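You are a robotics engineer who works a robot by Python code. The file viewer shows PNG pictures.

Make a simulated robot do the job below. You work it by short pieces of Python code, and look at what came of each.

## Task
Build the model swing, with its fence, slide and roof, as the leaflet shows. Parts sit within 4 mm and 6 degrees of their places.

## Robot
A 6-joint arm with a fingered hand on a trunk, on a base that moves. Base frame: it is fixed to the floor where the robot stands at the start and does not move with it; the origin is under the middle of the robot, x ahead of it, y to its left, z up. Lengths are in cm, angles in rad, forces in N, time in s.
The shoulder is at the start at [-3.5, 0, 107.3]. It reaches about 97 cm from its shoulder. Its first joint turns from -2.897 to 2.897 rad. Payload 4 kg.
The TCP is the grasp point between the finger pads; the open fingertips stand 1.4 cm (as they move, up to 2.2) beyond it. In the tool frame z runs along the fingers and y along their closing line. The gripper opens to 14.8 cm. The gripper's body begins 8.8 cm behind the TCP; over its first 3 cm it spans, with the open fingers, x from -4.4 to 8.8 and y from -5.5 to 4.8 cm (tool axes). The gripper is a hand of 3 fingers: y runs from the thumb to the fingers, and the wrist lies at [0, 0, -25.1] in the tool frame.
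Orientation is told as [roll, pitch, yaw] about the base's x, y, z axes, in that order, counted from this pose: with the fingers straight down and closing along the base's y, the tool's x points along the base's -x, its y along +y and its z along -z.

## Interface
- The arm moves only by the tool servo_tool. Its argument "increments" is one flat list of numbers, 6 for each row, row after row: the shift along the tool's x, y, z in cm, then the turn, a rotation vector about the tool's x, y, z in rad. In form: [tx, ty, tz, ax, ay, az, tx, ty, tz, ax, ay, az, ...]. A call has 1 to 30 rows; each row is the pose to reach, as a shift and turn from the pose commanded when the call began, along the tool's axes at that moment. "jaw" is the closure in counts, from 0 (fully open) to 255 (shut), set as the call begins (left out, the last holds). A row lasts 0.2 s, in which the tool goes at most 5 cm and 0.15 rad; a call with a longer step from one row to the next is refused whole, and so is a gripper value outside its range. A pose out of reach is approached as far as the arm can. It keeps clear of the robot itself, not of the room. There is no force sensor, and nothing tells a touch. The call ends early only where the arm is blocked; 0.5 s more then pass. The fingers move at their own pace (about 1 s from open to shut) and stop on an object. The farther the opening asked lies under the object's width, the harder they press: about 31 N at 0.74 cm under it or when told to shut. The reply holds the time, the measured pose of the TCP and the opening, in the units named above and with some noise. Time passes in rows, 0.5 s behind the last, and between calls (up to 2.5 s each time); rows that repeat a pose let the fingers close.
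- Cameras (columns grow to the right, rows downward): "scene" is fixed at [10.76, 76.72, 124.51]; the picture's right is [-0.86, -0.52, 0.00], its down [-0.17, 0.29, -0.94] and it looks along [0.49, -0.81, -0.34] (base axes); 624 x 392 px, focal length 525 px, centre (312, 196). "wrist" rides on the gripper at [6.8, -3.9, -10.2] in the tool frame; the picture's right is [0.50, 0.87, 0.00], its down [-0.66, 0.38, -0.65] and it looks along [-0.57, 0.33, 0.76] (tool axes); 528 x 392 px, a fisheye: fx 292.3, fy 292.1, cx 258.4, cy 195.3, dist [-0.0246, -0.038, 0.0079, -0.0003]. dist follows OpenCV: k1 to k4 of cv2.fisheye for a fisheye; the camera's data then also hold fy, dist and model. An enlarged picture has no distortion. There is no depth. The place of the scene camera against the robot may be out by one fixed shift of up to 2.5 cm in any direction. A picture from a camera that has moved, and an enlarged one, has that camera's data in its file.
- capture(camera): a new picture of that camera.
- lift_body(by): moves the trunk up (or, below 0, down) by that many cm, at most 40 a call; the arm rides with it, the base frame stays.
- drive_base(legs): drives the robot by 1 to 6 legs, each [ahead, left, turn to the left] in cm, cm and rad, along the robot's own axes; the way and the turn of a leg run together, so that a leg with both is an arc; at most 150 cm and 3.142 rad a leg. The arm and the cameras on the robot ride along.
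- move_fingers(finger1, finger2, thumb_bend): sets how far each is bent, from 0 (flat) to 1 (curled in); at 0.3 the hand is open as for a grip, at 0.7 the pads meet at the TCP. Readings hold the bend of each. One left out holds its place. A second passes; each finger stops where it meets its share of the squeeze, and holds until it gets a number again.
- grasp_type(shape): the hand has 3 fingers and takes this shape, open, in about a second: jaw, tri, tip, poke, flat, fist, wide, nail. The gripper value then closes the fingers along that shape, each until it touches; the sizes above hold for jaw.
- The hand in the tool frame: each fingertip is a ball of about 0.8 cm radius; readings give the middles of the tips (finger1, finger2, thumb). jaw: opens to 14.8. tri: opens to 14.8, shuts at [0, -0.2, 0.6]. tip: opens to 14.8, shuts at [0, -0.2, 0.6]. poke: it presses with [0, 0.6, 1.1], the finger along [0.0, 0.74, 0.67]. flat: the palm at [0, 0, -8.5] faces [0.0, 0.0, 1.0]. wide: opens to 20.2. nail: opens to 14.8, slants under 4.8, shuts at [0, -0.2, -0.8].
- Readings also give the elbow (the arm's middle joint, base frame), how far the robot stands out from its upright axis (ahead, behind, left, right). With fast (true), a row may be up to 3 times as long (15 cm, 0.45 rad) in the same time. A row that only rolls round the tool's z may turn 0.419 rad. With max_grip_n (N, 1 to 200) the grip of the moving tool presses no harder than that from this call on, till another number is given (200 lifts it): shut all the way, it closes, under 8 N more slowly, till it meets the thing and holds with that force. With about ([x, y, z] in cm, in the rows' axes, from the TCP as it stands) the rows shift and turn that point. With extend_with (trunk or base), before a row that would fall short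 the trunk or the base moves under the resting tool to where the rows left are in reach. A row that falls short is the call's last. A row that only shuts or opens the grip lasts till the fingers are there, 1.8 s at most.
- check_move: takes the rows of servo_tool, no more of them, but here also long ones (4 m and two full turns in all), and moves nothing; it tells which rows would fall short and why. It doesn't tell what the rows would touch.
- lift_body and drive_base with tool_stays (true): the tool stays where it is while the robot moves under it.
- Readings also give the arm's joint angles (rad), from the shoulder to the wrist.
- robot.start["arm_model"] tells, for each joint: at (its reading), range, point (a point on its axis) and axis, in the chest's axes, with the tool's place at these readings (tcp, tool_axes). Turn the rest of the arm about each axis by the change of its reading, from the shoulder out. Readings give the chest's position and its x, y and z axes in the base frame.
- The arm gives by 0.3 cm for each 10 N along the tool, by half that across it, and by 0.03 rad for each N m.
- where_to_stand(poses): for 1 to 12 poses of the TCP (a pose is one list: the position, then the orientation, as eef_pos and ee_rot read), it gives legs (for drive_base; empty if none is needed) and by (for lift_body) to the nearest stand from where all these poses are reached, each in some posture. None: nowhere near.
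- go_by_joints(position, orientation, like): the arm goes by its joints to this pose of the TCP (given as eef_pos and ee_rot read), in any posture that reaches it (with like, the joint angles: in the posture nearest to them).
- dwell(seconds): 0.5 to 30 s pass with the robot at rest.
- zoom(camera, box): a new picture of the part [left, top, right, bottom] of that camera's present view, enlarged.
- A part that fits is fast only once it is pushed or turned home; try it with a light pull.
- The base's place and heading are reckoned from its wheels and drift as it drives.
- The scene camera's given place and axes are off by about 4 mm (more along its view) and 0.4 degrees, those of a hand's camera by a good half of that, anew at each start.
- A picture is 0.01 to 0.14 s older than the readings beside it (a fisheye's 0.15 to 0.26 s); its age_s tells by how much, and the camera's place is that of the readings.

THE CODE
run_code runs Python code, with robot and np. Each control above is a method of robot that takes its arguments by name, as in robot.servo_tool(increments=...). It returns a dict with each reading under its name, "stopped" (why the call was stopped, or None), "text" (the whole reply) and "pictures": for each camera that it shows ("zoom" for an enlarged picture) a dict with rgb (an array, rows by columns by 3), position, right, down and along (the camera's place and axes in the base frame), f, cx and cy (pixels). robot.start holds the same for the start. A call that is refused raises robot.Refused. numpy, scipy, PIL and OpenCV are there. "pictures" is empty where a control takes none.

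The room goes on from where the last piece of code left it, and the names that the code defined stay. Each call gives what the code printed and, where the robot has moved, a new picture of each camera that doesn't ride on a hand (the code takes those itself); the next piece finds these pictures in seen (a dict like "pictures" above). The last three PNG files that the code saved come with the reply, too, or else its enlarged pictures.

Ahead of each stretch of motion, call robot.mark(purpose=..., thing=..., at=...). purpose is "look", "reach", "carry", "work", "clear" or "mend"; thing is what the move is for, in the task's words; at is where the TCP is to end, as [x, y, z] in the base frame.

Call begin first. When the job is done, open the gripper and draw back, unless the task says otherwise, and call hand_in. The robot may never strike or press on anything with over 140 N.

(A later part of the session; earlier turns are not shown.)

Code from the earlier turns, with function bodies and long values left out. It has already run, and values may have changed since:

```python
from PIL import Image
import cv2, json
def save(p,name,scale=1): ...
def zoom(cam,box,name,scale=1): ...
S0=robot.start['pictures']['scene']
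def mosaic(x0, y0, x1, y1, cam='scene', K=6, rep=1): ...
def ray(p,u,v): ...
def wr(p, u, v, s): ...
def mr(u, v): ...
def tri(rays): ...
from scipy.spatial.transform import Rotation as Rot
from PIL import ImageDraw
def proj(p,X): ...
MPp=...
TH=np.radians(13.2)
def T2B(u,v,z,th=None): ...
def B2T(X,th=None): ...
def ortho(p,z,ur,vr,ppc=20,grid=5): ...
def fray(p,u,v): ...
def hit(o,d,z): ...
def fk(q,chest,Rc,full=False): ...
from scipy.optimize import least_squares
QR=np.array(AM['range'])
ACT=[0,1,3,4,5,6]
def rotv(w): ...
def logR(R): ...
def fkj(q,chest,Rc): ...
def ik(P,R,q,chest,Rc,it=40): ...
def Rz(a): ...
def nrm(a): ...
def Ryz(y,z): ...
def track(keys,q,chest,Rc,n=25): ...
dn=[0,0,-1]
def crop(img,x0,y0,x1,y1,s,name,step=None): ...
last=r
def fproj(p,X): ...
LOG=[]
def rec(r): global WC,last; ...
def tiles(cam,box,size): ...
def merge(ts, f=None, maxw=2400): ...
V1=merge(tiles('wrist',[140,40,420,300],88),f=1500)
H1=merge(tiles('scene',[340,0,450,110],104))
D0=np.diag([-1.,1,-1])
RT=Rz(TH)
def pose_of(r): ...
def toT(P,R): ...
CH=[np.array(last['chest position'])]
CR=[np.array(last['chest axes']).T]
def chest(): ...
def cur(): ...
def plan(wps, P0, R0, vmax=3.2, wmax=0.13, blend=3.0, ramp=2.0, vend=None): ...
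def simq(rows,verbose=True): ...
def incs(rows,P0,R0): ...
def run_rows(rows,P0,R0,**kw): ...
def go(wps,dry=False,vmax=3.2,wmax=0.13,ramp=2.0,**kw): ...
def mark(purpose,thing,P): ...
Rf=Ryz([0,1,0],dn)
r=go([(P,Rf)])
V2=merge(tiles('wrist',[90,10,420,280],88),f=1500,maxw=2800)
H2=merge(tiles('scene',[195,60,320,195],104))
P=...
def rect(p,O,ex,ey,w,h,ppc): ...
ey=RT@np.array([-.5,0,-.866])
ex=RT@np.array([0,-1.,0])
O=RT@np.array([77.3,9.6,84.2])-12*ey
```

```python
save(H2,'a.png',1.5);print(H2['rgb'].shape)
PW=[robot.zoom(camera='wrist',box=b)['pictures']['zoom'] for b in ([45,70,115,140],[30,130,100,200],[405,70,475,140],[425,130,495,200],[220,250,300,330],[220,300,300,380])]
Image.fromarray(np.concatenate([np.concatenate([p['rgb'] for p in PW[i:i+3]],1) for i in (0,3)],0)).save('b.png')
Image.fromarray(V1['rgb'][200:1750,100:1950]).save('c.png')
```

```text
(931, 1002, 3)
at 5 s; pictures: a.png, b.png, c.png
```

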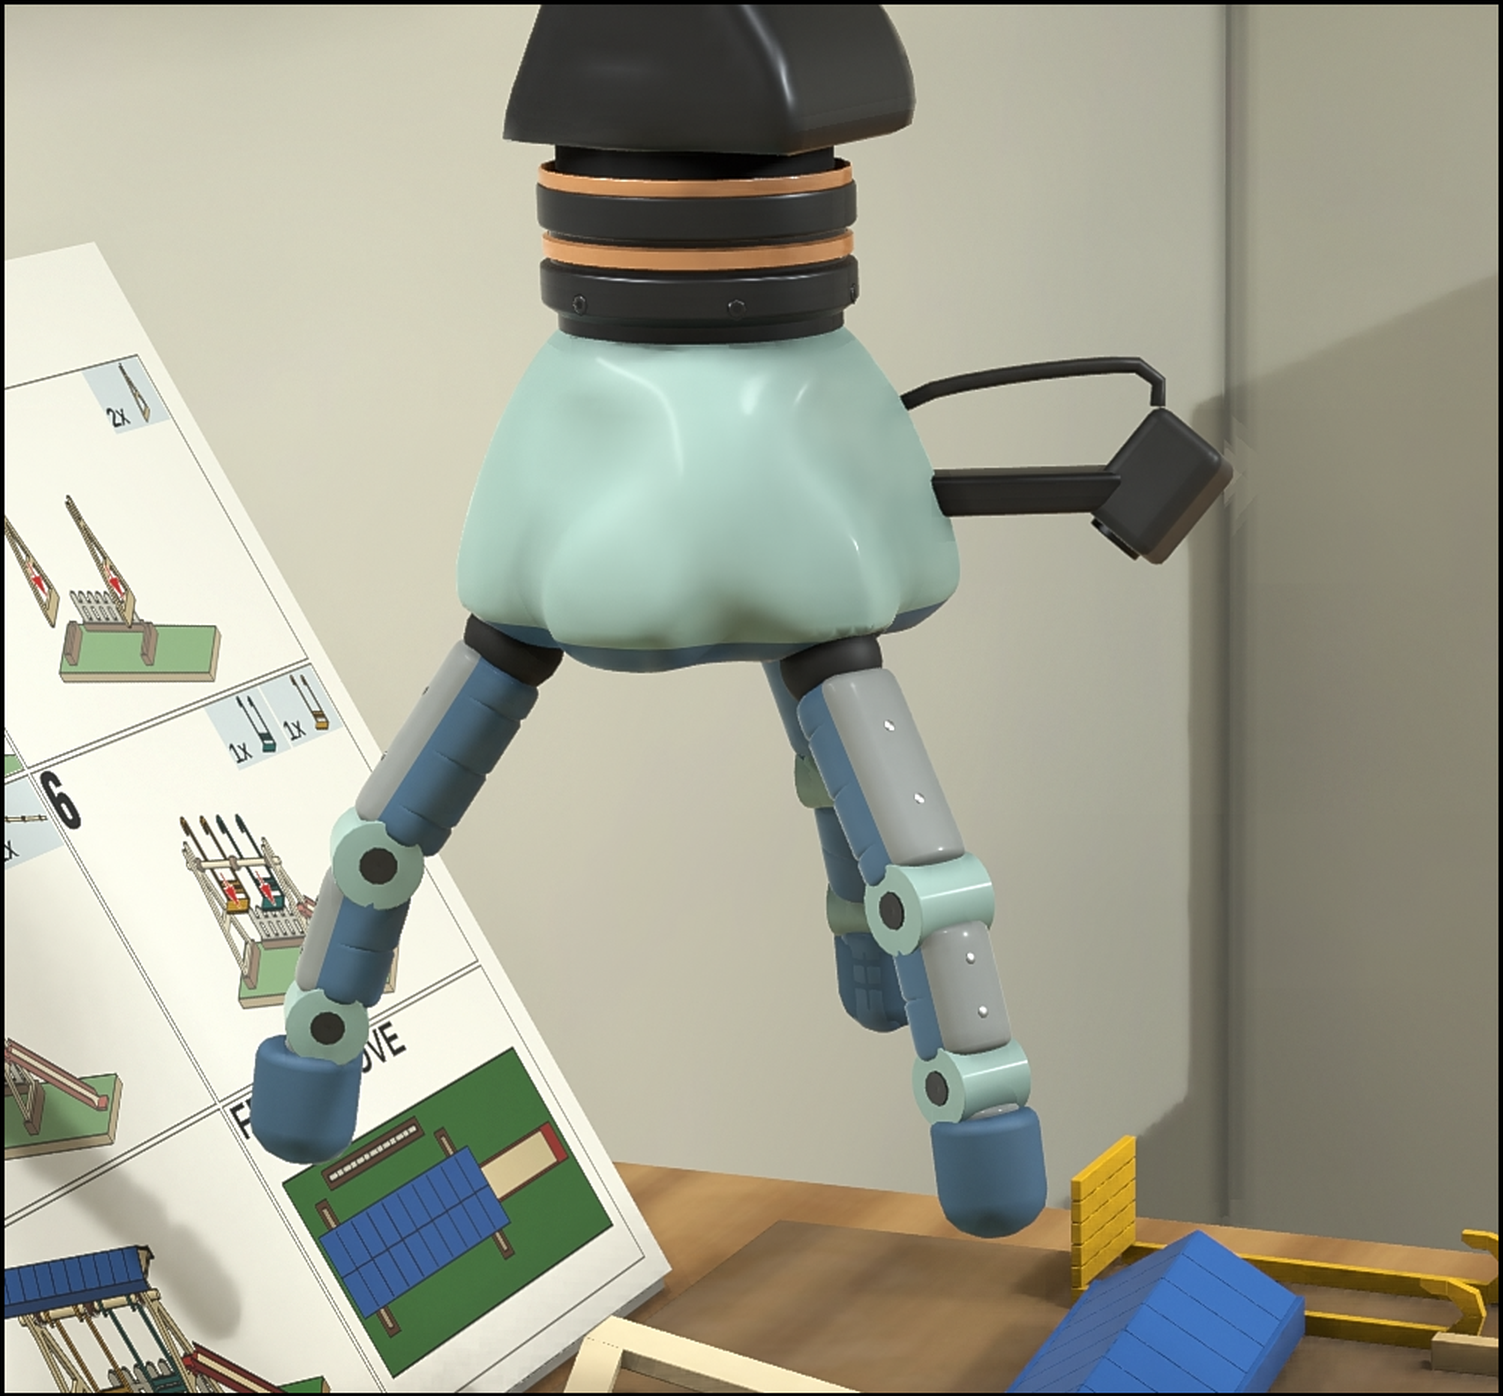

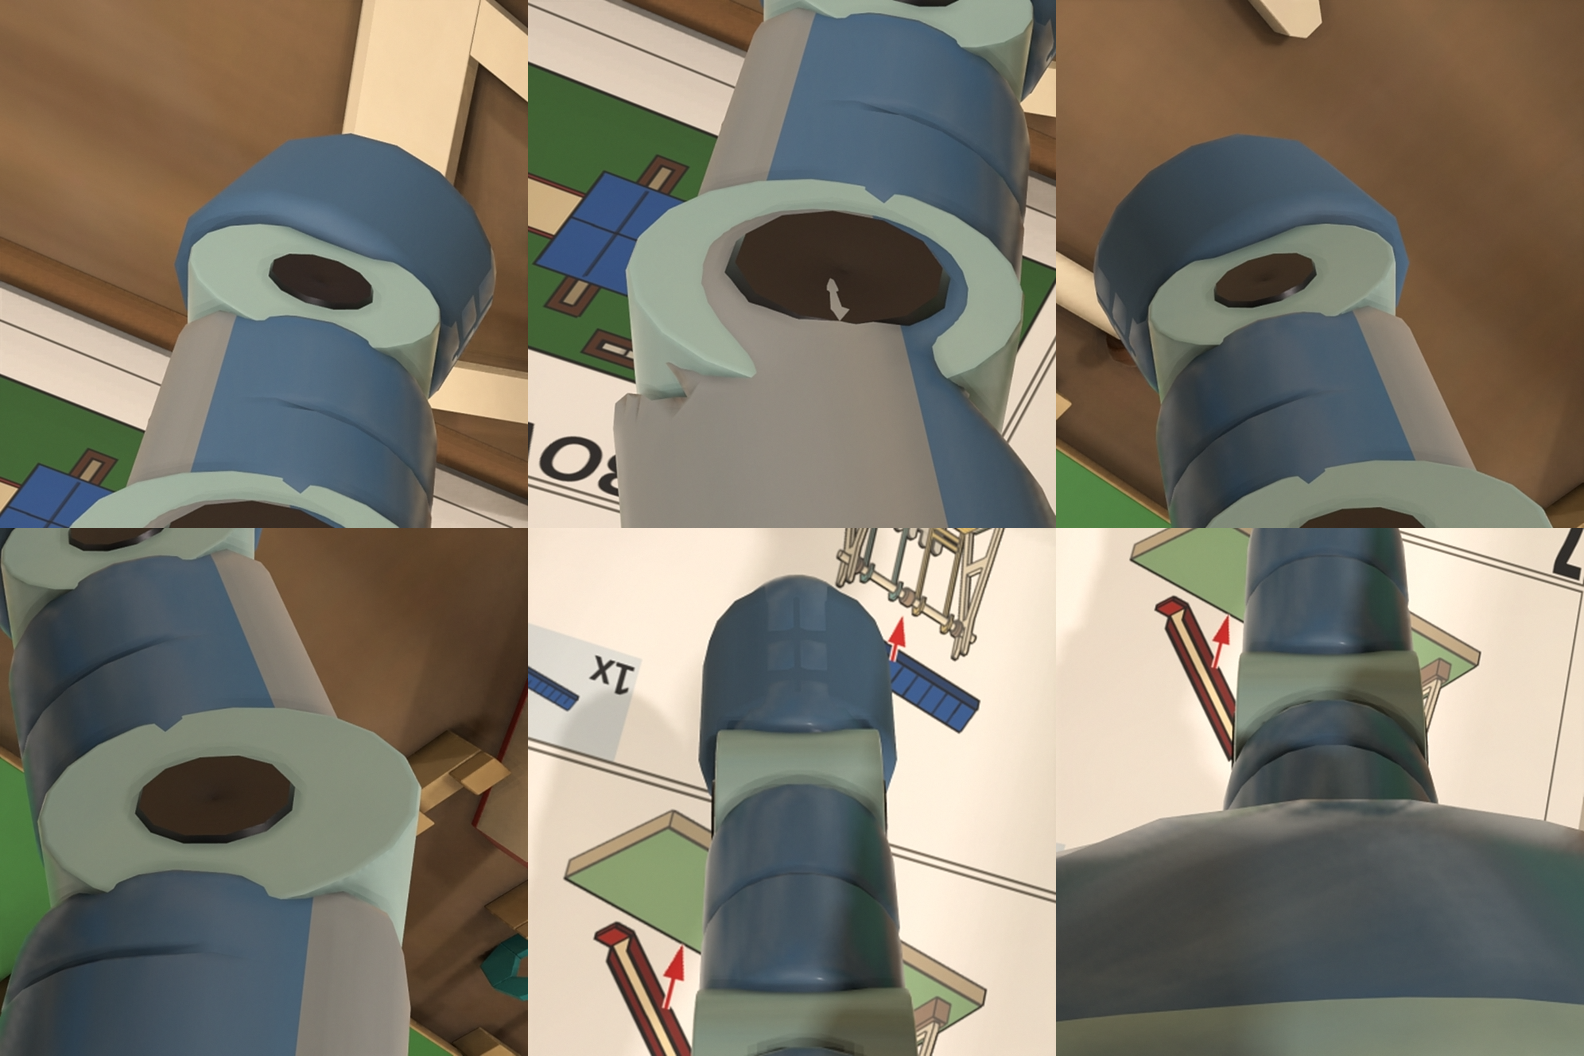

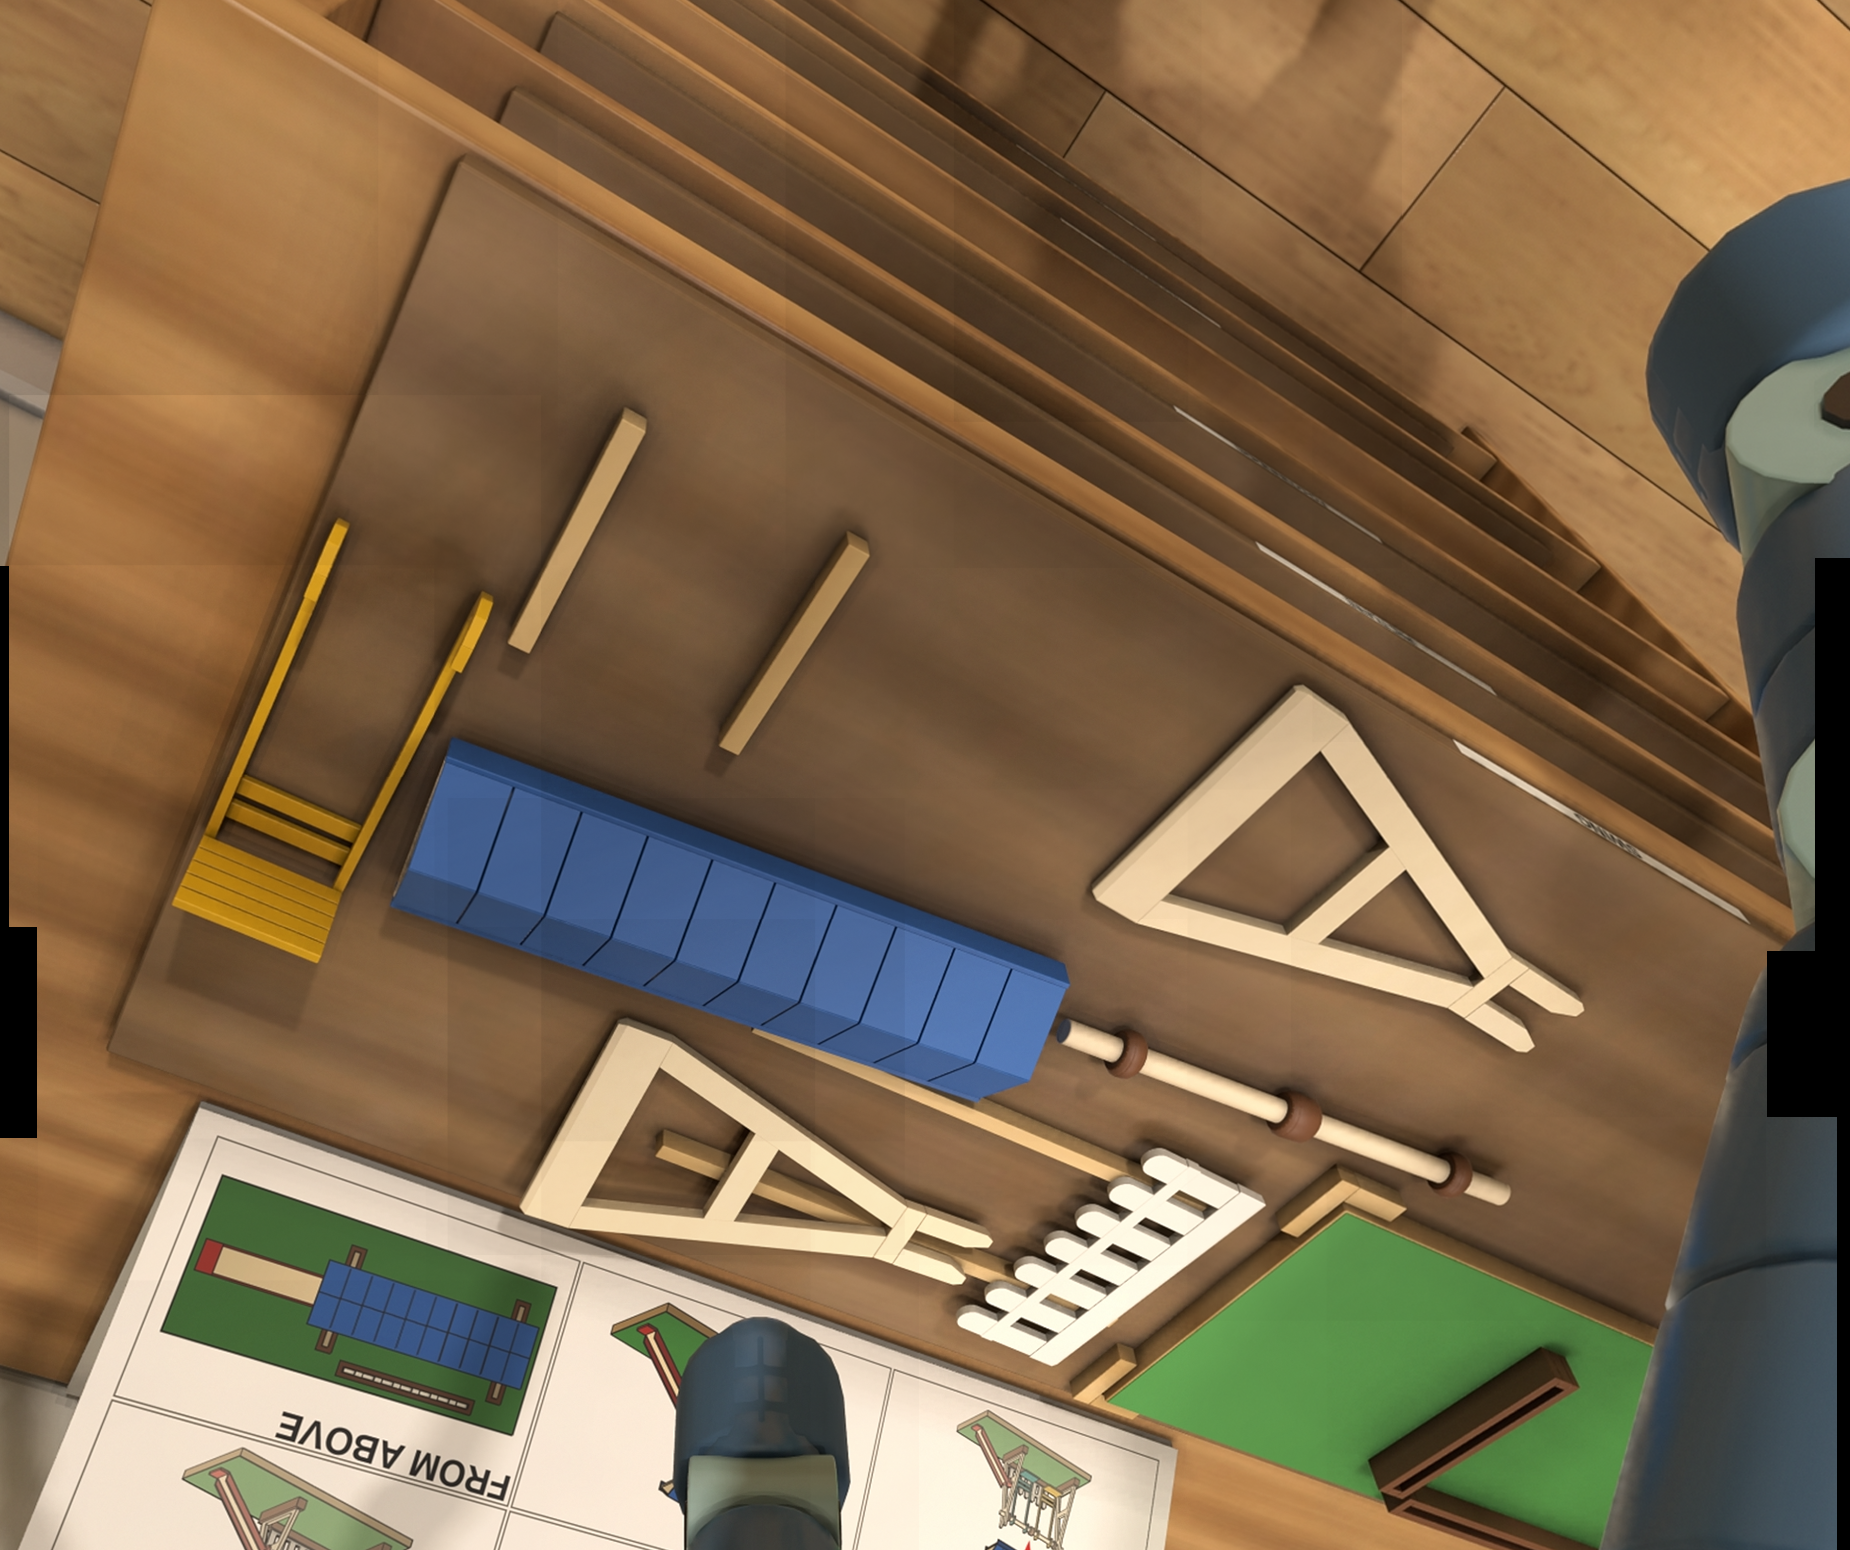

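```python
def axes(p): return Rot.from_matrix(np.array([p['right'],p['down'],p['along']]).T).as_matrix()
# nominal mount
al=np.arcsin(0.6542);MR=np.array([[.5,np.sqrt(.75),0],[-np.cos(al)*np.sqrt(.75),np.cos(al)*.5,-np.sin(al)],[-np.sin(al)*np.sqrt(.75),np.sin(al)*.5,np.cos(al)]]).T
MT=np.array([6.87,-3.93,-10.17])
def toolpose(k):
    r_,w_=LOG[k];c,Rc=chest()
    P1,R1=toT(*pose_of(r_)); R2=RT.T@axes(w_)@MR.T; P2=RT.T@w_['position']-R2@MT
    P3,R3,_,_=fkj(np.array(r_['joint angles']),c,Rc)
    return (P1,R1),(P2,R2),(P3,R3)
for k in range(len(LOG)):
    a,b,c=toolpose(k);print((a[0]-b[0]).round(2),logR(a[1]@b[1].T).round(4),(c[0]-b[0]).round(2),logR(c[1]@b[1].T).round(4))
def nrmc(p,u,v): return np.array([(u+.5-p['cx'])/p['f'],(v+.5-p['cy'])/p['f']])
def cA(u,v): return nrmc(MPp,1000+(u+.5)/4-.5,360+(v+.5)/4-.5)
def cB(u,v): return nrmc(MPp,1170+(u+.5)/4-.5,170+(v+.5)/4-.5)
def cC(u,v): return nrmc(MPp,1590+(u+.5)/4-.5,370+(v+.5)/4-.5)
def cM(u,v): return nrmc(MPp,u,v)
def c1(u,v): return nrmc(V1,u+100,v+200)
def c2(x,y): q=proj(V2,T2B(80-y/45,14-x/45,86.2));return nrmc(V2,q[0]-.5,q[1]-.5)
PTS={'a':{'s':cB(1309,379),0:c1(672,1042),1:c2(1634,567)},'b':{'s':cB(289,634),0:c1(873,1256),1:c2(1155,324)},'c':{'s':cB(553,720),0:c1(908,1210),1:c2(1162,449)},
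'd':{'s':cB(497,397),0:c1(734,1220),1:c2(1404,293)},'e':{'s':cB(848,507),0:c1(778,1150),1:c2(1406,459)},'f':{'s':cB(481,124),0:c1(570,1227)},
'g':{'s':cM(1348,547),0:c1(1347,1214),1:c2(547,790)},'h':{'s':cM(938,484),0:c1(1108,1397),1:c2(546,183)},'i':{'s':cM(1561,315),0:c1(1031,1079),1:c2(1222,823)},
'j':{'s':cC(290,745),0:c1(1448,1007)},'k':{'s':cC(469,150),0:c1(1139,922)},'l':{'s':cC(1442,312),0:c1(1350,727)},'m':{'s':cB(808,365),1:c2(1557,378)},
'n':{'s':cM(1043,702),0:c1(1578,1386)},'o':{'s':cM(718,587),1:c2(316,61),0:c1(1159,1460)},'p':{'s':cM(1329,146),0:c1(217,1137)},'q':{'s':cM(1308,126),0:c1(222,1176)},'r':{'s':cM(1161,227),0:c1(557,1288)}}
def sc(p,u,v,s): return nrmc(p,(u+.5)/s-.5,(v+.5)/s-.5)
PINS=[('s',0,150,-1,0,sc(H1,287,417,1)),('s',0,150,-1,1,sc(H1,247,518,1)),('s',0,30,1,0,sc(H1,623,429,1)),('s',0,30,1,1,sc(H1,646,537,1)),
('s',1,150,-1,0,sc(H2,377,866,1.5)),('s',1,150,-1,1,sc(H2,327,1028,1.5)),('s',1,30,1,0,sc(H2,891,910,1.5)),('s',1,30,1,1,sc(H2,936,1087,1.5)),
('w',1,-90,1,1,sc(PW[0],321,279,1)),('w',1,-90,1,0,sc(PW[1],309,270,1)),('w',1,30,-1,1,sc(PW[2],210,278,1)),('w',1,30,-1,0,sc(PW[3],216,270,1))]
SP0=RT.T@S0['position'];SR0=RT.T@axes(S0)
names=list(PTS)
def pinpos(phi,s,rwz): f=np.radians(phi);return np.array([rwz[0]*np.cos(f)-s*rwz[1]*np.sin(f),rwz[0]*np.sin(f)+s*rwz[1]*np.cos(f),rwz[2]])
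def pn(C,X): d=C[1].T@(X-C[0]);return d[:2]/d[2]
TP=[toolpose(k)[1] for k in range(2)]
def res(x,show=False):
    S=(SP0+x[0:3],rotv(x[3:6])@SR0);M=(MT+x[6:9],rotv(x[9:12])@MR)
    T=[(TP[k][0]+x[12+6*k:15+6*k],rotv(x[15+6*k:18+6*k])@TP[k][1]) for k in range(2)]
    Cs={'s':S,0:(T[0][0]+T[0][1]@M[0],T[0][1]@M[1]),1:(T[1][0]+T[1][1]@M[0],T[1][1]@M[1])}
    pin=x[24:30].reshape(2,3);X=x[30:].reshape(-1,3);o=[]
    for n,Xi in zip(names,X):
        for c,m in PTS[n].items():
            e=(pn(Cs[c],Xi)-m)*(3147 if c=='s' else 1500)/1.5;o+=list(e)
            if show: print(n,c,e.round(1),Xi.round(2))
    for c,k,phi,s,j,m in PINS:
        p=pinpos(phi,s,pin[j])
        e=(pn(S,T[k][0]+T[k][1]@p)-m)*3147/1 if c=='s' else (pn(M,p)-m)*1000/3
        o+=list(e)
        if show: print(c,k,phi,j,e.round(1))
    if show: print('finger2 line',pn(M,pinpos(150,0,pin[1]))[0],(271.5-PW[4]['cx'])/PW[4]['f'])
    o+=[(pn(M,pinpos(150,0,pin[1]))[0]-(271.5-PW[4]['cx'])/PW[4]['f'])*1500/2]
    o+=list(x[0:3]/1.5)+list(x[3:6]/0.007)+list(x[6:9]/0.2)+list(x[9:12]/0.004)
    for k in range(2): o+=list(x[12+6*k:15+6*k]/0.04)+list(x[15+6*k:18+6*k]/0.001)
    return np.array(o)
x0=np.r_[np.zeros(24),[6.3,.9,-4.1,7.7,.9,-1.2],np.tile([68,-5,86.],len(names))]
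sol=least_squares(res,x0,x_scale='jac');sol=least_squares(res,sol.x,loss='soft_l1',x_scale='jac');res(sol.x,True)
sd=np.sqrt(np.diag(np.linalg.inv(sol.jac.T@sol.jac)))
np.set_printoptions(suppress=True,linewidth=160)
print(sol.x[:30].round(4).reshape(-1,3));print(sd[:30].round(4).reshape(-1,3))
```

```text
[ 0.16 -0.01  0.02] [ 0.     -0.0022 -0.0009] [ 0.18 -0.   -0.14] [ 0.0006 -0.0007  0.0006]
[-0.   -0.05  0.  ] [-0.002   0.0004  0.    ] [ 0.03 -0.04 -0.1 ] [-0.002  -0.0014 -0.0011]
a s [0.5 1.2] [ 67.57 -22.15  86.55]
a 0 [0.8 0.3] [ 67.57 -22.15  86.55]
a 1 [-0.4  0.2] [ 67.57 -22.15  86.55]
b s [-0.7 -0.2] [ 72.31 -11.8   87.57]
b 0 [-0.3  0.7] [ 72.31 -11.8   87.57]
b 1 [ 0.2 -0.6] [ 72.31 -11.8   87.57]
c s [ 0.8 -0.2] [ 69.95 -11.88  87.09]
c 0 [-0.4 -2. ] [ 69.95 -11.88  87.09]
c 1 [0.2 0.7] [ 69.95 -11.88  87.09]
d s [-0.1  0.1] [ 72.89 -16.99  87.66]
d 0 [-0.   0.3] [ 72.89 -16.99  87.66]
d 1 [ 0.  -0.1] [ 72.89 -16.99  87.66]
e s [-0.  -0.2] [ 69.73 -17.11  87.02]
e 0 [ 0.  -0.2] [ 69.73 -17.11  87.02]
e 1 [0. 0.] [ 69.73 -17.11  87.02]
f s [0.1 0.1] [ 75.33 -21.88  88.19]
f 0 [-0.   0.1] [ 75.33 -21.88  88.19]
g s [-1.1 -0.6] [62.67  1.2  87.21]
g 0 [ 0.2 -1.1] [62.67  1.2  87.21]
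g 1 [ 0.1 -0.1] [62.67  1.2  87.21]
h s [0.1 0.2] [75.59  1.2  87.22]
h 0 [-0.5  3. ] [75.59  1.2  87.22]
h 1 [ 0.2 -0.4] [75.59  1.2  87.22]
i s [ 0.3 -0.2] [ 61.74 -13.2   88.82]
i 0 [-1.7 -0. ] [ 61.74 -13.2   88.82]
i 1 [0.3 0.1] [ 61.74 -13.2   88.82]
j s [0.2 0.1] [54.59 -2.28 86.54]
j 0 [-0.1  0.2] [54.59 -2.28 86.54]
k s [0.6 0.4] [ 56.67 -12.62  86.56]
k 0 [-0.2  0.6] [ 56.67 -12.62  86.56]
l s [-0.8 -0.3] [ 48.77 -12.04  86.56]
l 0 [ 0.2 -0.6] [ 48.77 -12.04  86.56]
m s [0.6 0.2] [ 71.53 -20.38  86.89]
m 1 [-0.1  0.2] [ 71.53 -20.38  86.89]
n s [0.4 0.4] [64.71 14.1  88.66]
n 0 [-0.3  1. ] [64.71 14.1  88.66]
o s [-0.5 -0.4] [79.1   7.04 86.16]
o 1 [-0.1 -1. ] [79.1   7.04 86.16]
o 0 [0.5 0.5] [79.1   7.04 86.16]
p s [-0.1 -0.2] [ 79.15 -33.22  86.23]
p 0 [ 0.  -0.2] [ 79.15 -33.22  86.23]
q s [-0.4 -0.5] [ 79.74 -32.61  87.21]
q 0 [ 0.1 -0.5] [ 79.74 -32.61  87.21]
r s [-0.1 -0.1] [ 79.72 -20.42  87.2 ]
r 0 [ 0.  -0.1] [ 79.72 -20.42  87.2 ]
s 0 150 0 [-0.5  0. ]
s 0 150 1 [0.8 0.3]
s 0 30 0 [-0.8  0.1]
s 0 30 1 [ 0.4 -0.5]
s 1 150 0 [0.4 0.2]
s 1 150 1 [-0.6  0.1]
s 1 30 0 [ 0.1 -0. ]
s 1 30 1 [0. 0.]
w 1 -90 1 [2.3 0.2]
w 1 -90 0 [-1.4  0.5]
w 1 30 1 [ 0.9 -0.3]
w 1 30 0 [-0.6 -0.3]
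finger2 line 0.010862931715328133 0.010699982067069165
[[ 0.2612  1.0921  1.0667]
 [-0.006   0.0014  0.002 ]
 [-0.2893 -0.0269  0.0166]
 [-0.0032 -0.003   0.0036]
 [ 0.0287 -0.0157  0.0133]
 [ 0.0007 -0.0015 -0.0018]
 [-0.0291  0.0149 -0.014 ]
 [-0.0005  0.0005  0.0004]
 [ 6.6747  0.9191 -4.7353]
 [ 7.8414  0.8611 -1.5529]]
[[0.2556 0.2256 0.3394]
 [0.0027 0.0018 0.0024]
 [0.0465 0.0403 0.2001]
 [0.0027 0.0021 0.0017]
 [0.0505 0.0433 0.0407]
 [0.0012 0.0017 0.0017]
 [0.0508 0.0429 0.041 ]
 [0.0011 0.0011 0.001 ]
 [0.0257 0.044  0.2029]
 [0.0282 0.0392 0.2041]]
at 5 s; pictures: none, as the robot has not moved
```

```python
xs=sol.x
CAL=dict(S=(SP0+xs[0:3],rotv(xs[3:6])@SR0),M=(MT+xs[6:9],rotv(xs[9:12])@MR))
TOOL={k:(TP[k][0]+xs[12+6*k:15+6*k],rotv(xs[15+6*k:18+6*k])@TP[k][1]) for k in range(2)}
XP=dict(zip(names,xs[30:].reshape(-1,3)))
def camT(p,T=None):
    # calibrated camera (table frame). T: tool pose for wrist pictures
    k=p.get('k',None)
    if k is None or p.get('scene'): P,R=CAL['S']
    else:
        T=T or TOOL[k];P=T[0]+T[1]@CAL['M'][0];R=T[1]@CAL['M'][1]
    q=dict(p);q.update(position=P,right=R[:,0],down=R[:,1],along=R[:,2]);return q
def gridim(a,ppc,x0,y0,step=1,sx=1,sy=1):
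    im=Image.fromarray(a);d=ImageDraw.Draw(im);h,w=a.shape[:2]
    for i in np.arange(0,w/ppc,step):
        d.text((i*ppc+2,2),f'{x0+sx*i:g}',fill=(255,255,0))
        for j in np.arange(0,h/ppc,step):
            x=i*ppc-.5;y=j*ppc-.5;d.line([x-3,y,x+3,y],fill=(255,0,255));d.line([x,y-3,x,y+3],fill=(255,0,255))
    for j in np.arange(0,h/ppc,step): d.text((2,j*ppc+2),f'{y0+sy*j:g}',fill=(255,255,0))
    return im
ex=nrm(XP['f']-XP['a']);mid=(XP['f']+XP['a'])/2;ez=(XP['b']+XP['c'])/2-mid;ez=nrm(ez-ex*(ez@ex));print(ex,ez,np.cross(ex,ez),np.linalg.norm(XP['f']-XP['a']))
O=mid-3*ez-5*ex
gridim(rect(camT(V2),O,ez,ex,18,10,100),100,-3,-5).save('a.png')
ex1=nrm(XP['k']-XP['l']);mid1=(XP['k']+XP['l'])/2;ez1=nrm(np.cross([0,0,1],ex1))
gridim(rect(camT(V1),mid1-3*ez1-5*ex1,ez1,ex1,18,10,100),100,-3,-5).save('b.png')
gridim(rect(camT(V2),[76,0,87.3],[-1,0,0],[0,-1,0],14,8,120),120,76,0,sx=-1,sy=-1).save('c.png')
```

```text
[0.97771031 0.03478302 0.20705724] [-0.03458763  0.99939124 -0.00456479] [-0.20708997 -0.00269858  0.97831818] 7.940740827327563
at 5 s; pictures: a.png, b.png, c.png
```

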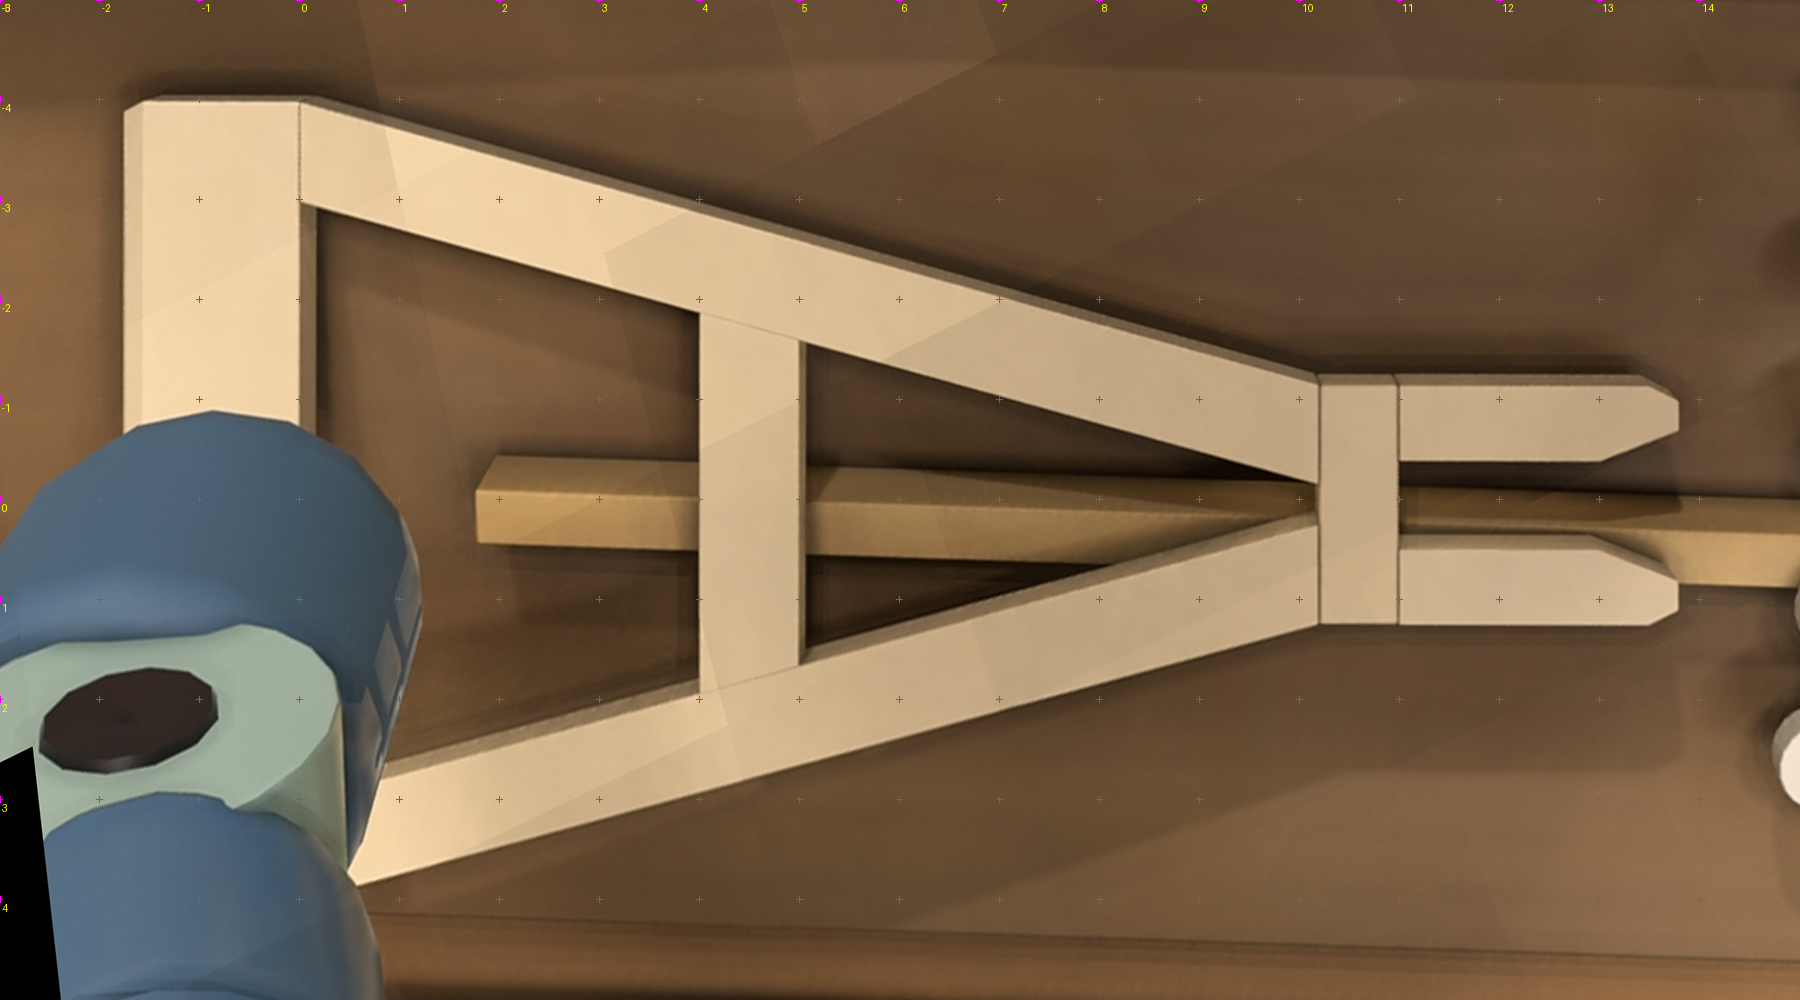

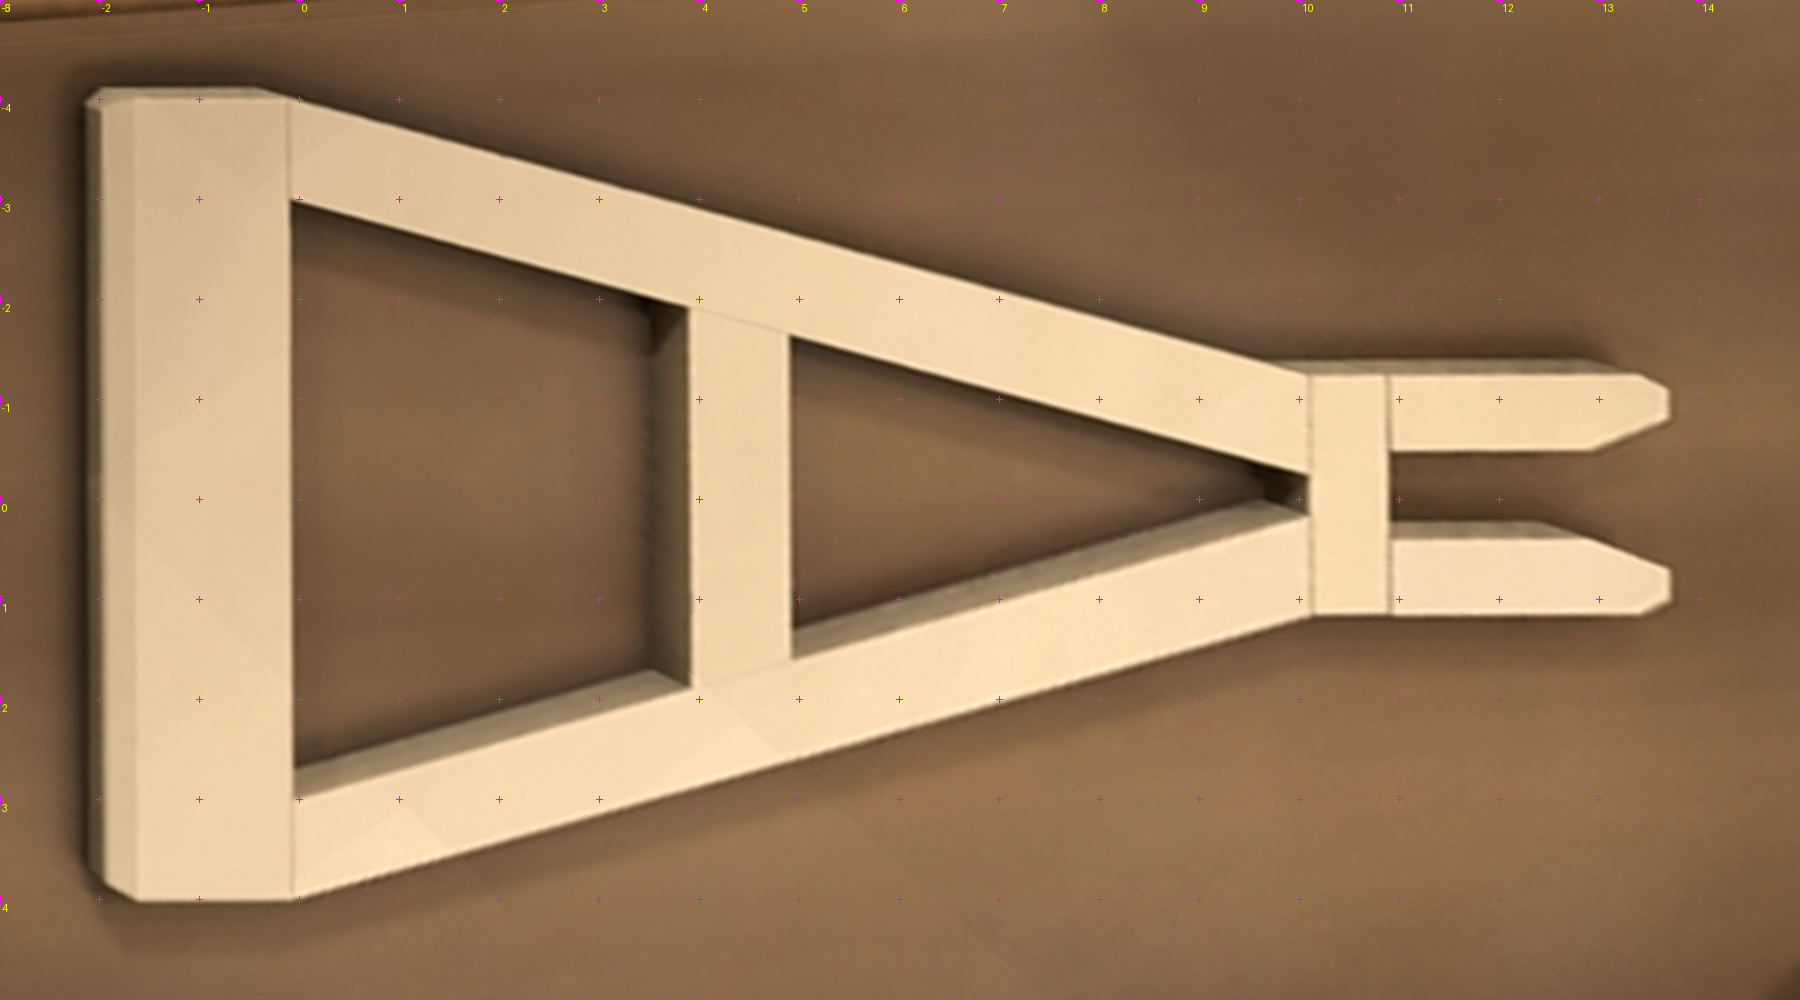

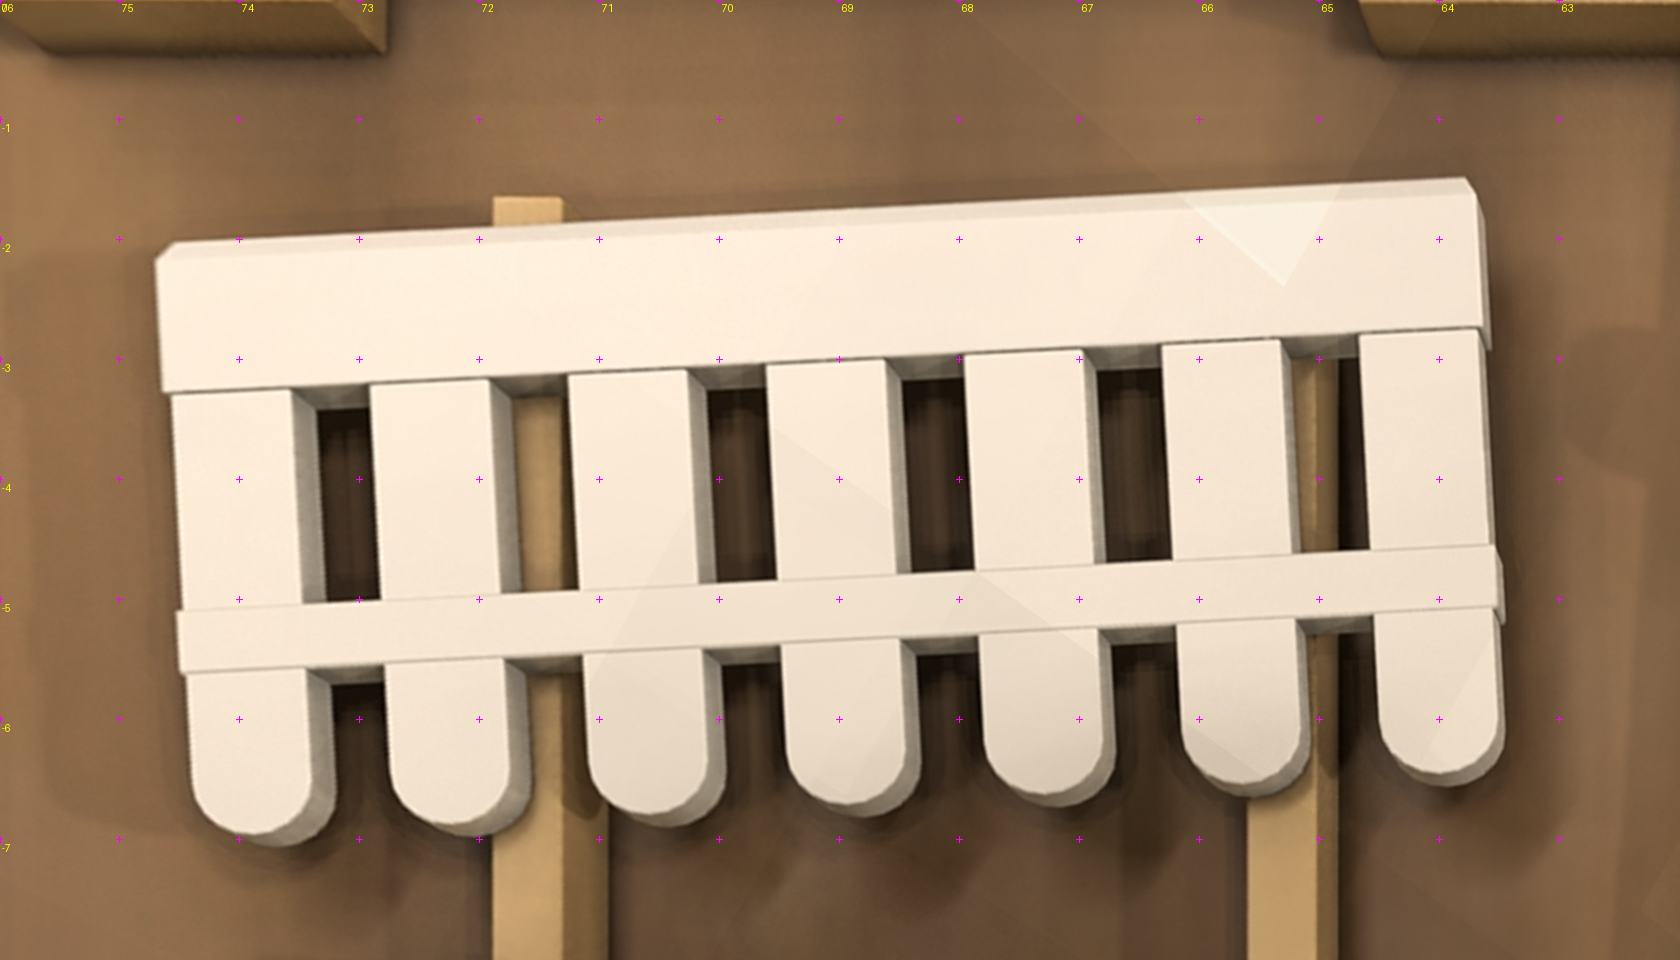

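```python
from scipy.spatial import ConvexHull
from scipy.ndimage import map_coordinates, gaussian_filter1d
def box(x0,x1,y0,y1,z0,z1): return np.array([[x,y,z] for x in(x0,x1) for y in(y0,y1) for z in(z0,z1)],float)
def prism(poly,y0,y1): return np.array([[x,y,z] for y in(y0,y1) for x,z in poly],float)
def chbox(hx,hy,z1,c,ch): return np.array([[sx*(hx-c),sy*(hy-c),0] for sx in(-1,1) for sy in(-1,1)]+list(box(-hx,hx,-hy,hy,ch,z1)),float)
def m_frame(s):
    h=s['t']/2;o=[chbox(4,h,1.8,s['c'],s['ch']),box(-1.2,1.2,-h,h,12,12.8),prism([(-1.9,5.8),(1.9,5.8),(1.63,6.8),(-1.63,6.8)],-h,h)]
    for g in(-1,1):
        o+=[prism([(g*4,1.8),(g*3,1.8),(g*.2,12),(g*1.2,12)],-h,h),prism([(g*1.2,12.8),(g*.44,12.8),(g*.44,14.8),(g*.75,15.6),(g*1.05,15.6),(g*1.2,15.3)],-h,h)]
    return o
def m_fence(s):
    h=s['t']/2;o=[chbox(5.5,h,1.3,s['c'],s['ch']),box(-5.5,5.5,-h,h,3.1,3.6)]
    for i in range(7):
        x=(i-3)*1.65;o+=[box(x-.5,x+.5,-h,h,1.3,3.1),prism([(x-.5,3.6),(x+.5,3.6)]+[(x+.5*np.cos(a),4.5+.5*np.sin(a)) for a in np.linspace(0,np.pi,7)],-h,h)]
    return o
def sock(cx,cy,ax,ay,bx,by,h):
    return [box(cx-ax,cx+ax,cy-ay,cy-by,0,h),box(cx-ax,cx+ax,cy+by,cy+ay,0,h),box(cx-ax,cx-bx,cy-by,cy+by,0,h),box(cx+bx,cx+ax,cy-by,cy+by,0,h)]
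def m_base(s): # origin: plate top, midway between the frame sockets; x=u, y=v
    o=[box(-s['pw'],s['pw'],s['pv0'],s['pv1'],-s['pt'],0)]
    for g in(-1,1): o+=sock(0,g*s['d'],s['ax'],s['ay'],s['bx'],s['by'],s['h'])
    o+=sock(s['fx'],0,s['fax'],s['fay'],s['fbx'],s['fby'],s['fh'])
    return o
class Obj:
    def __init__(s,fn,sh,P,R,hand=False): s.fn=fn;s.sh=sh;s.P=np.array(P,float);s.R=np.array(R,float);s.hand=hand
def hull_edges(V):
    h=ConvexHull(V);eq=h.equations;E=[]
    for i,sx in enumerate(h.simplices):
        for j in range(3):
            n=h.neighbors[i,j]
            if n>i and eq[i,:3]@eq[n,:3]<0.9995: E.append((sx[(j+1)%3],sx[(j+2)%3],eq[i,:3],eq[n,:3]))
    return E,np.unique(eq.round(6),axis=0)
def occluded(C,X,EQ,caps=()):
    occ=np.zeros(len(X),bool);D=X-C;L=np.linalg.norm(D,axis=1)
    for eq in EQ:
        a=(eq[:,:3]@C+eq[:,3]+0.004)[None];b=D@eq[:,:3].T
        with np.errstate(divide='ignore',invalid='ignore'): t=-a/b
        t0=np.where(b<0,t,-np.inf).max(1);t1=np.where(b>0,t,np.inf).min(1)
        occ|=(np.maximum(t0,0)<np.minimum(t1,1-0.01/L))
    for A,B,r in caps:
        for s in np.linspace(0,1,max(2,int(np.linalg.norm(B-A)/r*3))):
            Q=A+s*(B-A);t=np.clip((D@(Q-C))/L**2,0,1);occ|=np.linalg.norm(C+t[:,None]*D-Q,axis=1)<r
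    return occ
def objpose(o,T): return (T[0]+T[1]@o.P,T[1]@o.R) if o.hand else (o.P,o.R)
def samples(objs,cam,T=None,caps=(),step=0.25,others=()):
    EQ=[];S=[]
    for oi,o in enumerate(list(objs)+list(others)):
        P,R=objpose(o,T);off=0
        for V in o.fn(o.sh):
            W=V@R.T+P;E,eq=hull_edges(W);EQ.append(eq)
            if oi<len(objs):
              for a,b,n1,n2 in E:
                d=cam['position']-W[a];f1,f2=n1@d>0,n2@d>0
                if not(f1 or f2) or (f1 and f2 and n1@n2>0.75): continue
                L=np.linalg.norm(W[a]-W[b]);n=int(L/step)
                if L<0.2: continue
                for t in (np.arange(max(n,1))+.5)/max(n,1): S.append((oi,off+a,off+b,t,len(EQ)-1,*(W[a]+t*(W[b]-W[a])),*(W[b]-W[a])/L,float(f1!=f2)))
            off+=len(V)
    S=np.array(S);X=S[:,5:8];keep=((X-cam['position'])@cam['along']>1)
    q=proj(cam,X);h,w=cam['rgb'].shape[:2];keep&=(q[:,0]>8)&(q[:,0]<w-8)&(q[:,1]>8)&(q[:,1]<h-8)
    S=S[keep];X=S[:,5:8]
    if len(S)==0: return S
    keep=~occluded(cam['position'],X,EQ,caps)
    for i,eq in enumerate(EQ): keep&=~(((X@eq[:,:3].T+eq[:,3]).max(1)<0.01)&(S[:,4]!=i))
    return S[keep]
def search(cam,S,rad_cm):
    X=S[:,5:8];q=proj(cam,X);t=proj(cam,X+0.01*S[:,8:11])-q;t/=np.linalg.norm(t,axis=1)[:,None]+1e-9;n=np.c_[-t[:,1],t[:,0]]
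    Z=(X-cam['position'])@cam['along'];ppc=cam['f']/Z;R=np.maximum(rad_cm*ppc,2.5);m=int(np.ceil(R.max()))+3
    ks=np.arange(-m,m+.01,.5);prof=0
    for a in(-2,-1,0,1,2):
        p=q[:,None]+ks[None,:,None]*n[:,None]+a*t[:,None]-.5
        prof=prof+np.stack([map_coordinates(cam['rgb'][...,c],[p[...,1],p[...,0]],order=1,output=np.float32,mode='nearest') for c in range(3)],-1)/5
    g=np.linalg.norm(gaussian_filter1d(prof,1.6,axis=1,order=1),axis=2)*2
    pk=np.zeros_like(g,bool);pk[:,1:-1]=(g[:,1:-1]>=g[:,:-2])&(g[:,1:-1]>g[:,2:])
    sc_=np.sqrt(g)*pk*(g>2.5)*np.exp(-.5*(ks[None]/(R[:,None]*.6))**2)*(np.abs(ks)[None]<=R[:,None])
    i=np.clip(sc_.argmax(1),1,len(ks)-2);ar=np.arange(len(S));ok=(sc_[ar,i]>0)&(prof.sum(2).min(1)>3)
    a,b,c=g[ar,i-1],g[ar,i],g[ar,i+1];d=ks[i]+.5*np.clip(.5*(a-c)/np.minimum(a-2*b+c,-1e-6),-1,1)
    return ok,q+d[:,None]*n,n,ppc,np.minimum(b/8,1)
def overlay(p,objs,name=None,T=None,caps=(),others=(),margin=40,maxw=1700,col=(255,0,255),step=0.12,roi=None):
    cam=camT(p,T);T=T or TOOL.get(p.get('k',p.get('ks')));S=samples(objs,cam,T,caps,step,others);q=proj(cam,S[:,5:8])
    qq=q if roi is None else proj(cam,np.array(roi))
    h,w=cam['rgb'].shape[:2];x0,y0=np.maximum(qq.min(0)-margin,0).astype(int);x1,y1=np.minimum(qq.max(0)+margin,[w,h]).astype(int)
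    s=min(maxw/(x1-x0),1200/(y1-y0),4);im=crop(cam['rgb'],x0,y0,x1,y1,s,None);d=ImageDraw.Draw(im)
    for x,y in (q-[x0,y0])*s-.5: d.ellipse([x-.9,y-.9,x+.9,y+.9],fill=col)
    if name: im.save(name)
    return im
def fit(objs,views,free=(),shape=(),tools=(),cal=False,rads=(0.25,0.12,0.06,0.04),caps=None,others=(),extra=None,tsig=(0.05,0.0012),psig=(1,0.2),verbose=True):
    # free: objects whose pose is free; shape: list of (dict,key); tools: stop indices free
    T0={k:TOOL[k] for k in tools};caps=caps or {};C0=dict(CAL);O0=[(o.P.copy(),o.R.copy()) for o in free];s0=[d[k] for d,k in shape]
    for k in tools: T0[k]=TPRI.get(k,TOOL[k])
    n=6*len(free)+len(shape)+6*len(tools)+(12 if cal else 0);x=np.zeros(n)
    i=6*len(free)+len(shape)
    for k in tools: x[i:i+3]=TOOL[k][0]-T0[k][0];x[i+3:i+6]=logR(TOOL[k][1]@T0[k][1].T);i+=6
    def apply(x):
        i=0;pr=[]
        for o,(P,R) in zip(free,O0): o.P=P+x[i:i+3];o.R=rotv(x[i+3:i+6])@R;pr+=list(x[i:i+3]/psig[0])+list(x[i+3:i+6]/psig[1]);i+=6
        for (d,k),v in zip(shape,s0): d[k]=v+x[i];pr.append(x[i]/0.2);i+=1
        for k in tools: TOOL[k]=(T0[k][0]+x[i:i+3],rotv(x[i+3:i+6])@T0[k][1]);pr+=list(x[i:i+3]/tsig[0])+list(x[i+3:i+6]/tsig[1]);i+=6
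        if cal:
            for c in 'SM': CAL[c]=(C0[c][0]+x[i:i+3],rotv(x[i+3:i+6])@C0[c][1]);i+=6
            pr+=list((CAL['M'][0]-MT)/0.2)+list(logR(CAL['M'][1]@MR.T)/0.004)+list(logR(CAL['S'][1]@SR0.T)/0.007)+list((CAL['S'][0]-SP0)/1.5)
        if extra: pr+=list(extra())
        return np.array(pr)
    for rad in rads:
        apply(x);obs=[]
        for v in views:
            p,ob=v if isinstance(v,tuple) else (v,objs)
            k=p.get('k',p.get('ks'));cam=camT(p);S=samples(ob,cam,TOOL.get(k),caps.get(k,()),others=[o for o in list(objs)+list(others) if o not in ob])
            if len(S)==0: continue
            ok,m,nn,ppc,w=search(cam,S,rad);obs.append((p,ob,k,S[ok],m[ok],nn[ok],ppc[ok],w[ok]))
        def rs(x,parts=False):
            pr=apply(x);out=[];cache={}
            for p,ob,k,S,m,nn,ppc,w in obs:
                cam=camT(p);X=np.zeros((len(S),3))
                for oi,o in enumerate(ob):
                    if id(o) not in cache: cache[id(o)]=np.concatenate(o.fn(o.sh))
                    V=cache[id(o)];j=S[:,0]==oi;P,R=objpose(o,TOOL.get(k));t=S[j,3:4]
                    X[j]=(V[S[j,1].astype(int)]*(1-t)+V[S[j,2].astype(int)]*t)@R.T+P
                out.append(((proj(cam,X)-m)*nn).sum(1)/ppc)
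            if parts: return out
            e=np.concatenate(out);c=rad/3;W=np.concatenate([o[7] for o in obs])
            return np.r_[W*np.sign(e)*c*np.sqrt(np.log1p((e/c)**2))/0.03,pr]
        so=least_squares(rs,x,x_scale='jac',max_nfev=12);x=so.x
    out=rs(x,True)
    if verbose:
        print('fit:',[(len(e),round(float(np.median(np.abs(e))),3)) for e in out if len(e)])
        sdv=np.sqrt(np.diag(np.linalg.pinv(so.jac.T@so.jac)))
        for i,o in enumerate(free): print(' obj',o.P.round(2),'axes',o.R.T.round(3).tolist(),'sd',sdv[6*i:6*i+6].round(3))
        if shape: print(' shape',{k+str(i):round(d[k],3) for i,(d,k) in enumerate(shape)})
        for k in tools: print(' tool',k,TOOL[k][0].round(2),(TOOL[k][0]-T0[k][0]).round(2),logR(TOOL[k][1]@T0[k][1].T).round(4))
        if cal: print(' cal',(CAL['S'][0]-SP0).round(2),logR(CAL['S'][1]@SR0.T).round(4),(CAL['M'][0]-MT).round(2),logR(CAL['M'][1]@MR.T).round(4))
TPRI={k:TP[k] for k in range(2)}
def Rxz(x,z): z=nrm(z);x=np.asarray(x,float);x=nrm(x-z*(x@z));return np.array([x,np.cross(z,x),z]).T
shF=dict(t=.6,c=.15,ch=.25);shN=dict(t=.45,c=.12,ch=.2)
shB=dict(pw=6.46,pv0=-20,pv1=10,pt=1.3,d=7.5,ax=4.43,ay=.68,bx=4.05,by=.33,h=1.45,fx=5.25,fax=.6,fay=5.95,fbx=.25,fby=5.55,fh=1.05)
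R2_=Rxz(ex,ez);A2=Obj(m_frame,shF,mid-1.8*ez-0.3*np.cross(ex,ez)+0.02*ex,R2_)
R1_=Rxz(ex1*[1,1,0],ez1);A1=Obj(m_frame,shF,mid1-1.88*ez1-[0,0,.3]-0.04*ex1,R1_)
a=np.arctan2(64,1300);FN=Obj(m_fence,shN,[69.2,-1.73,87.07],Rxz([np.cos(a),-np.sin(a),0],[-np.sin(a),-np.cos(a),0]))
BS=Obj(m_base,shB,[69.13,21.0,87.21],np.eye(3))
overlay(MPp,[BS],'a.png');overlay(MPp,[A1,A2,FN],'b.png');overlay(V1,[A1,A2,FN,BS],'c.png')
```

```text
at 5 s; pictures: a.png, b.png, c.png
```

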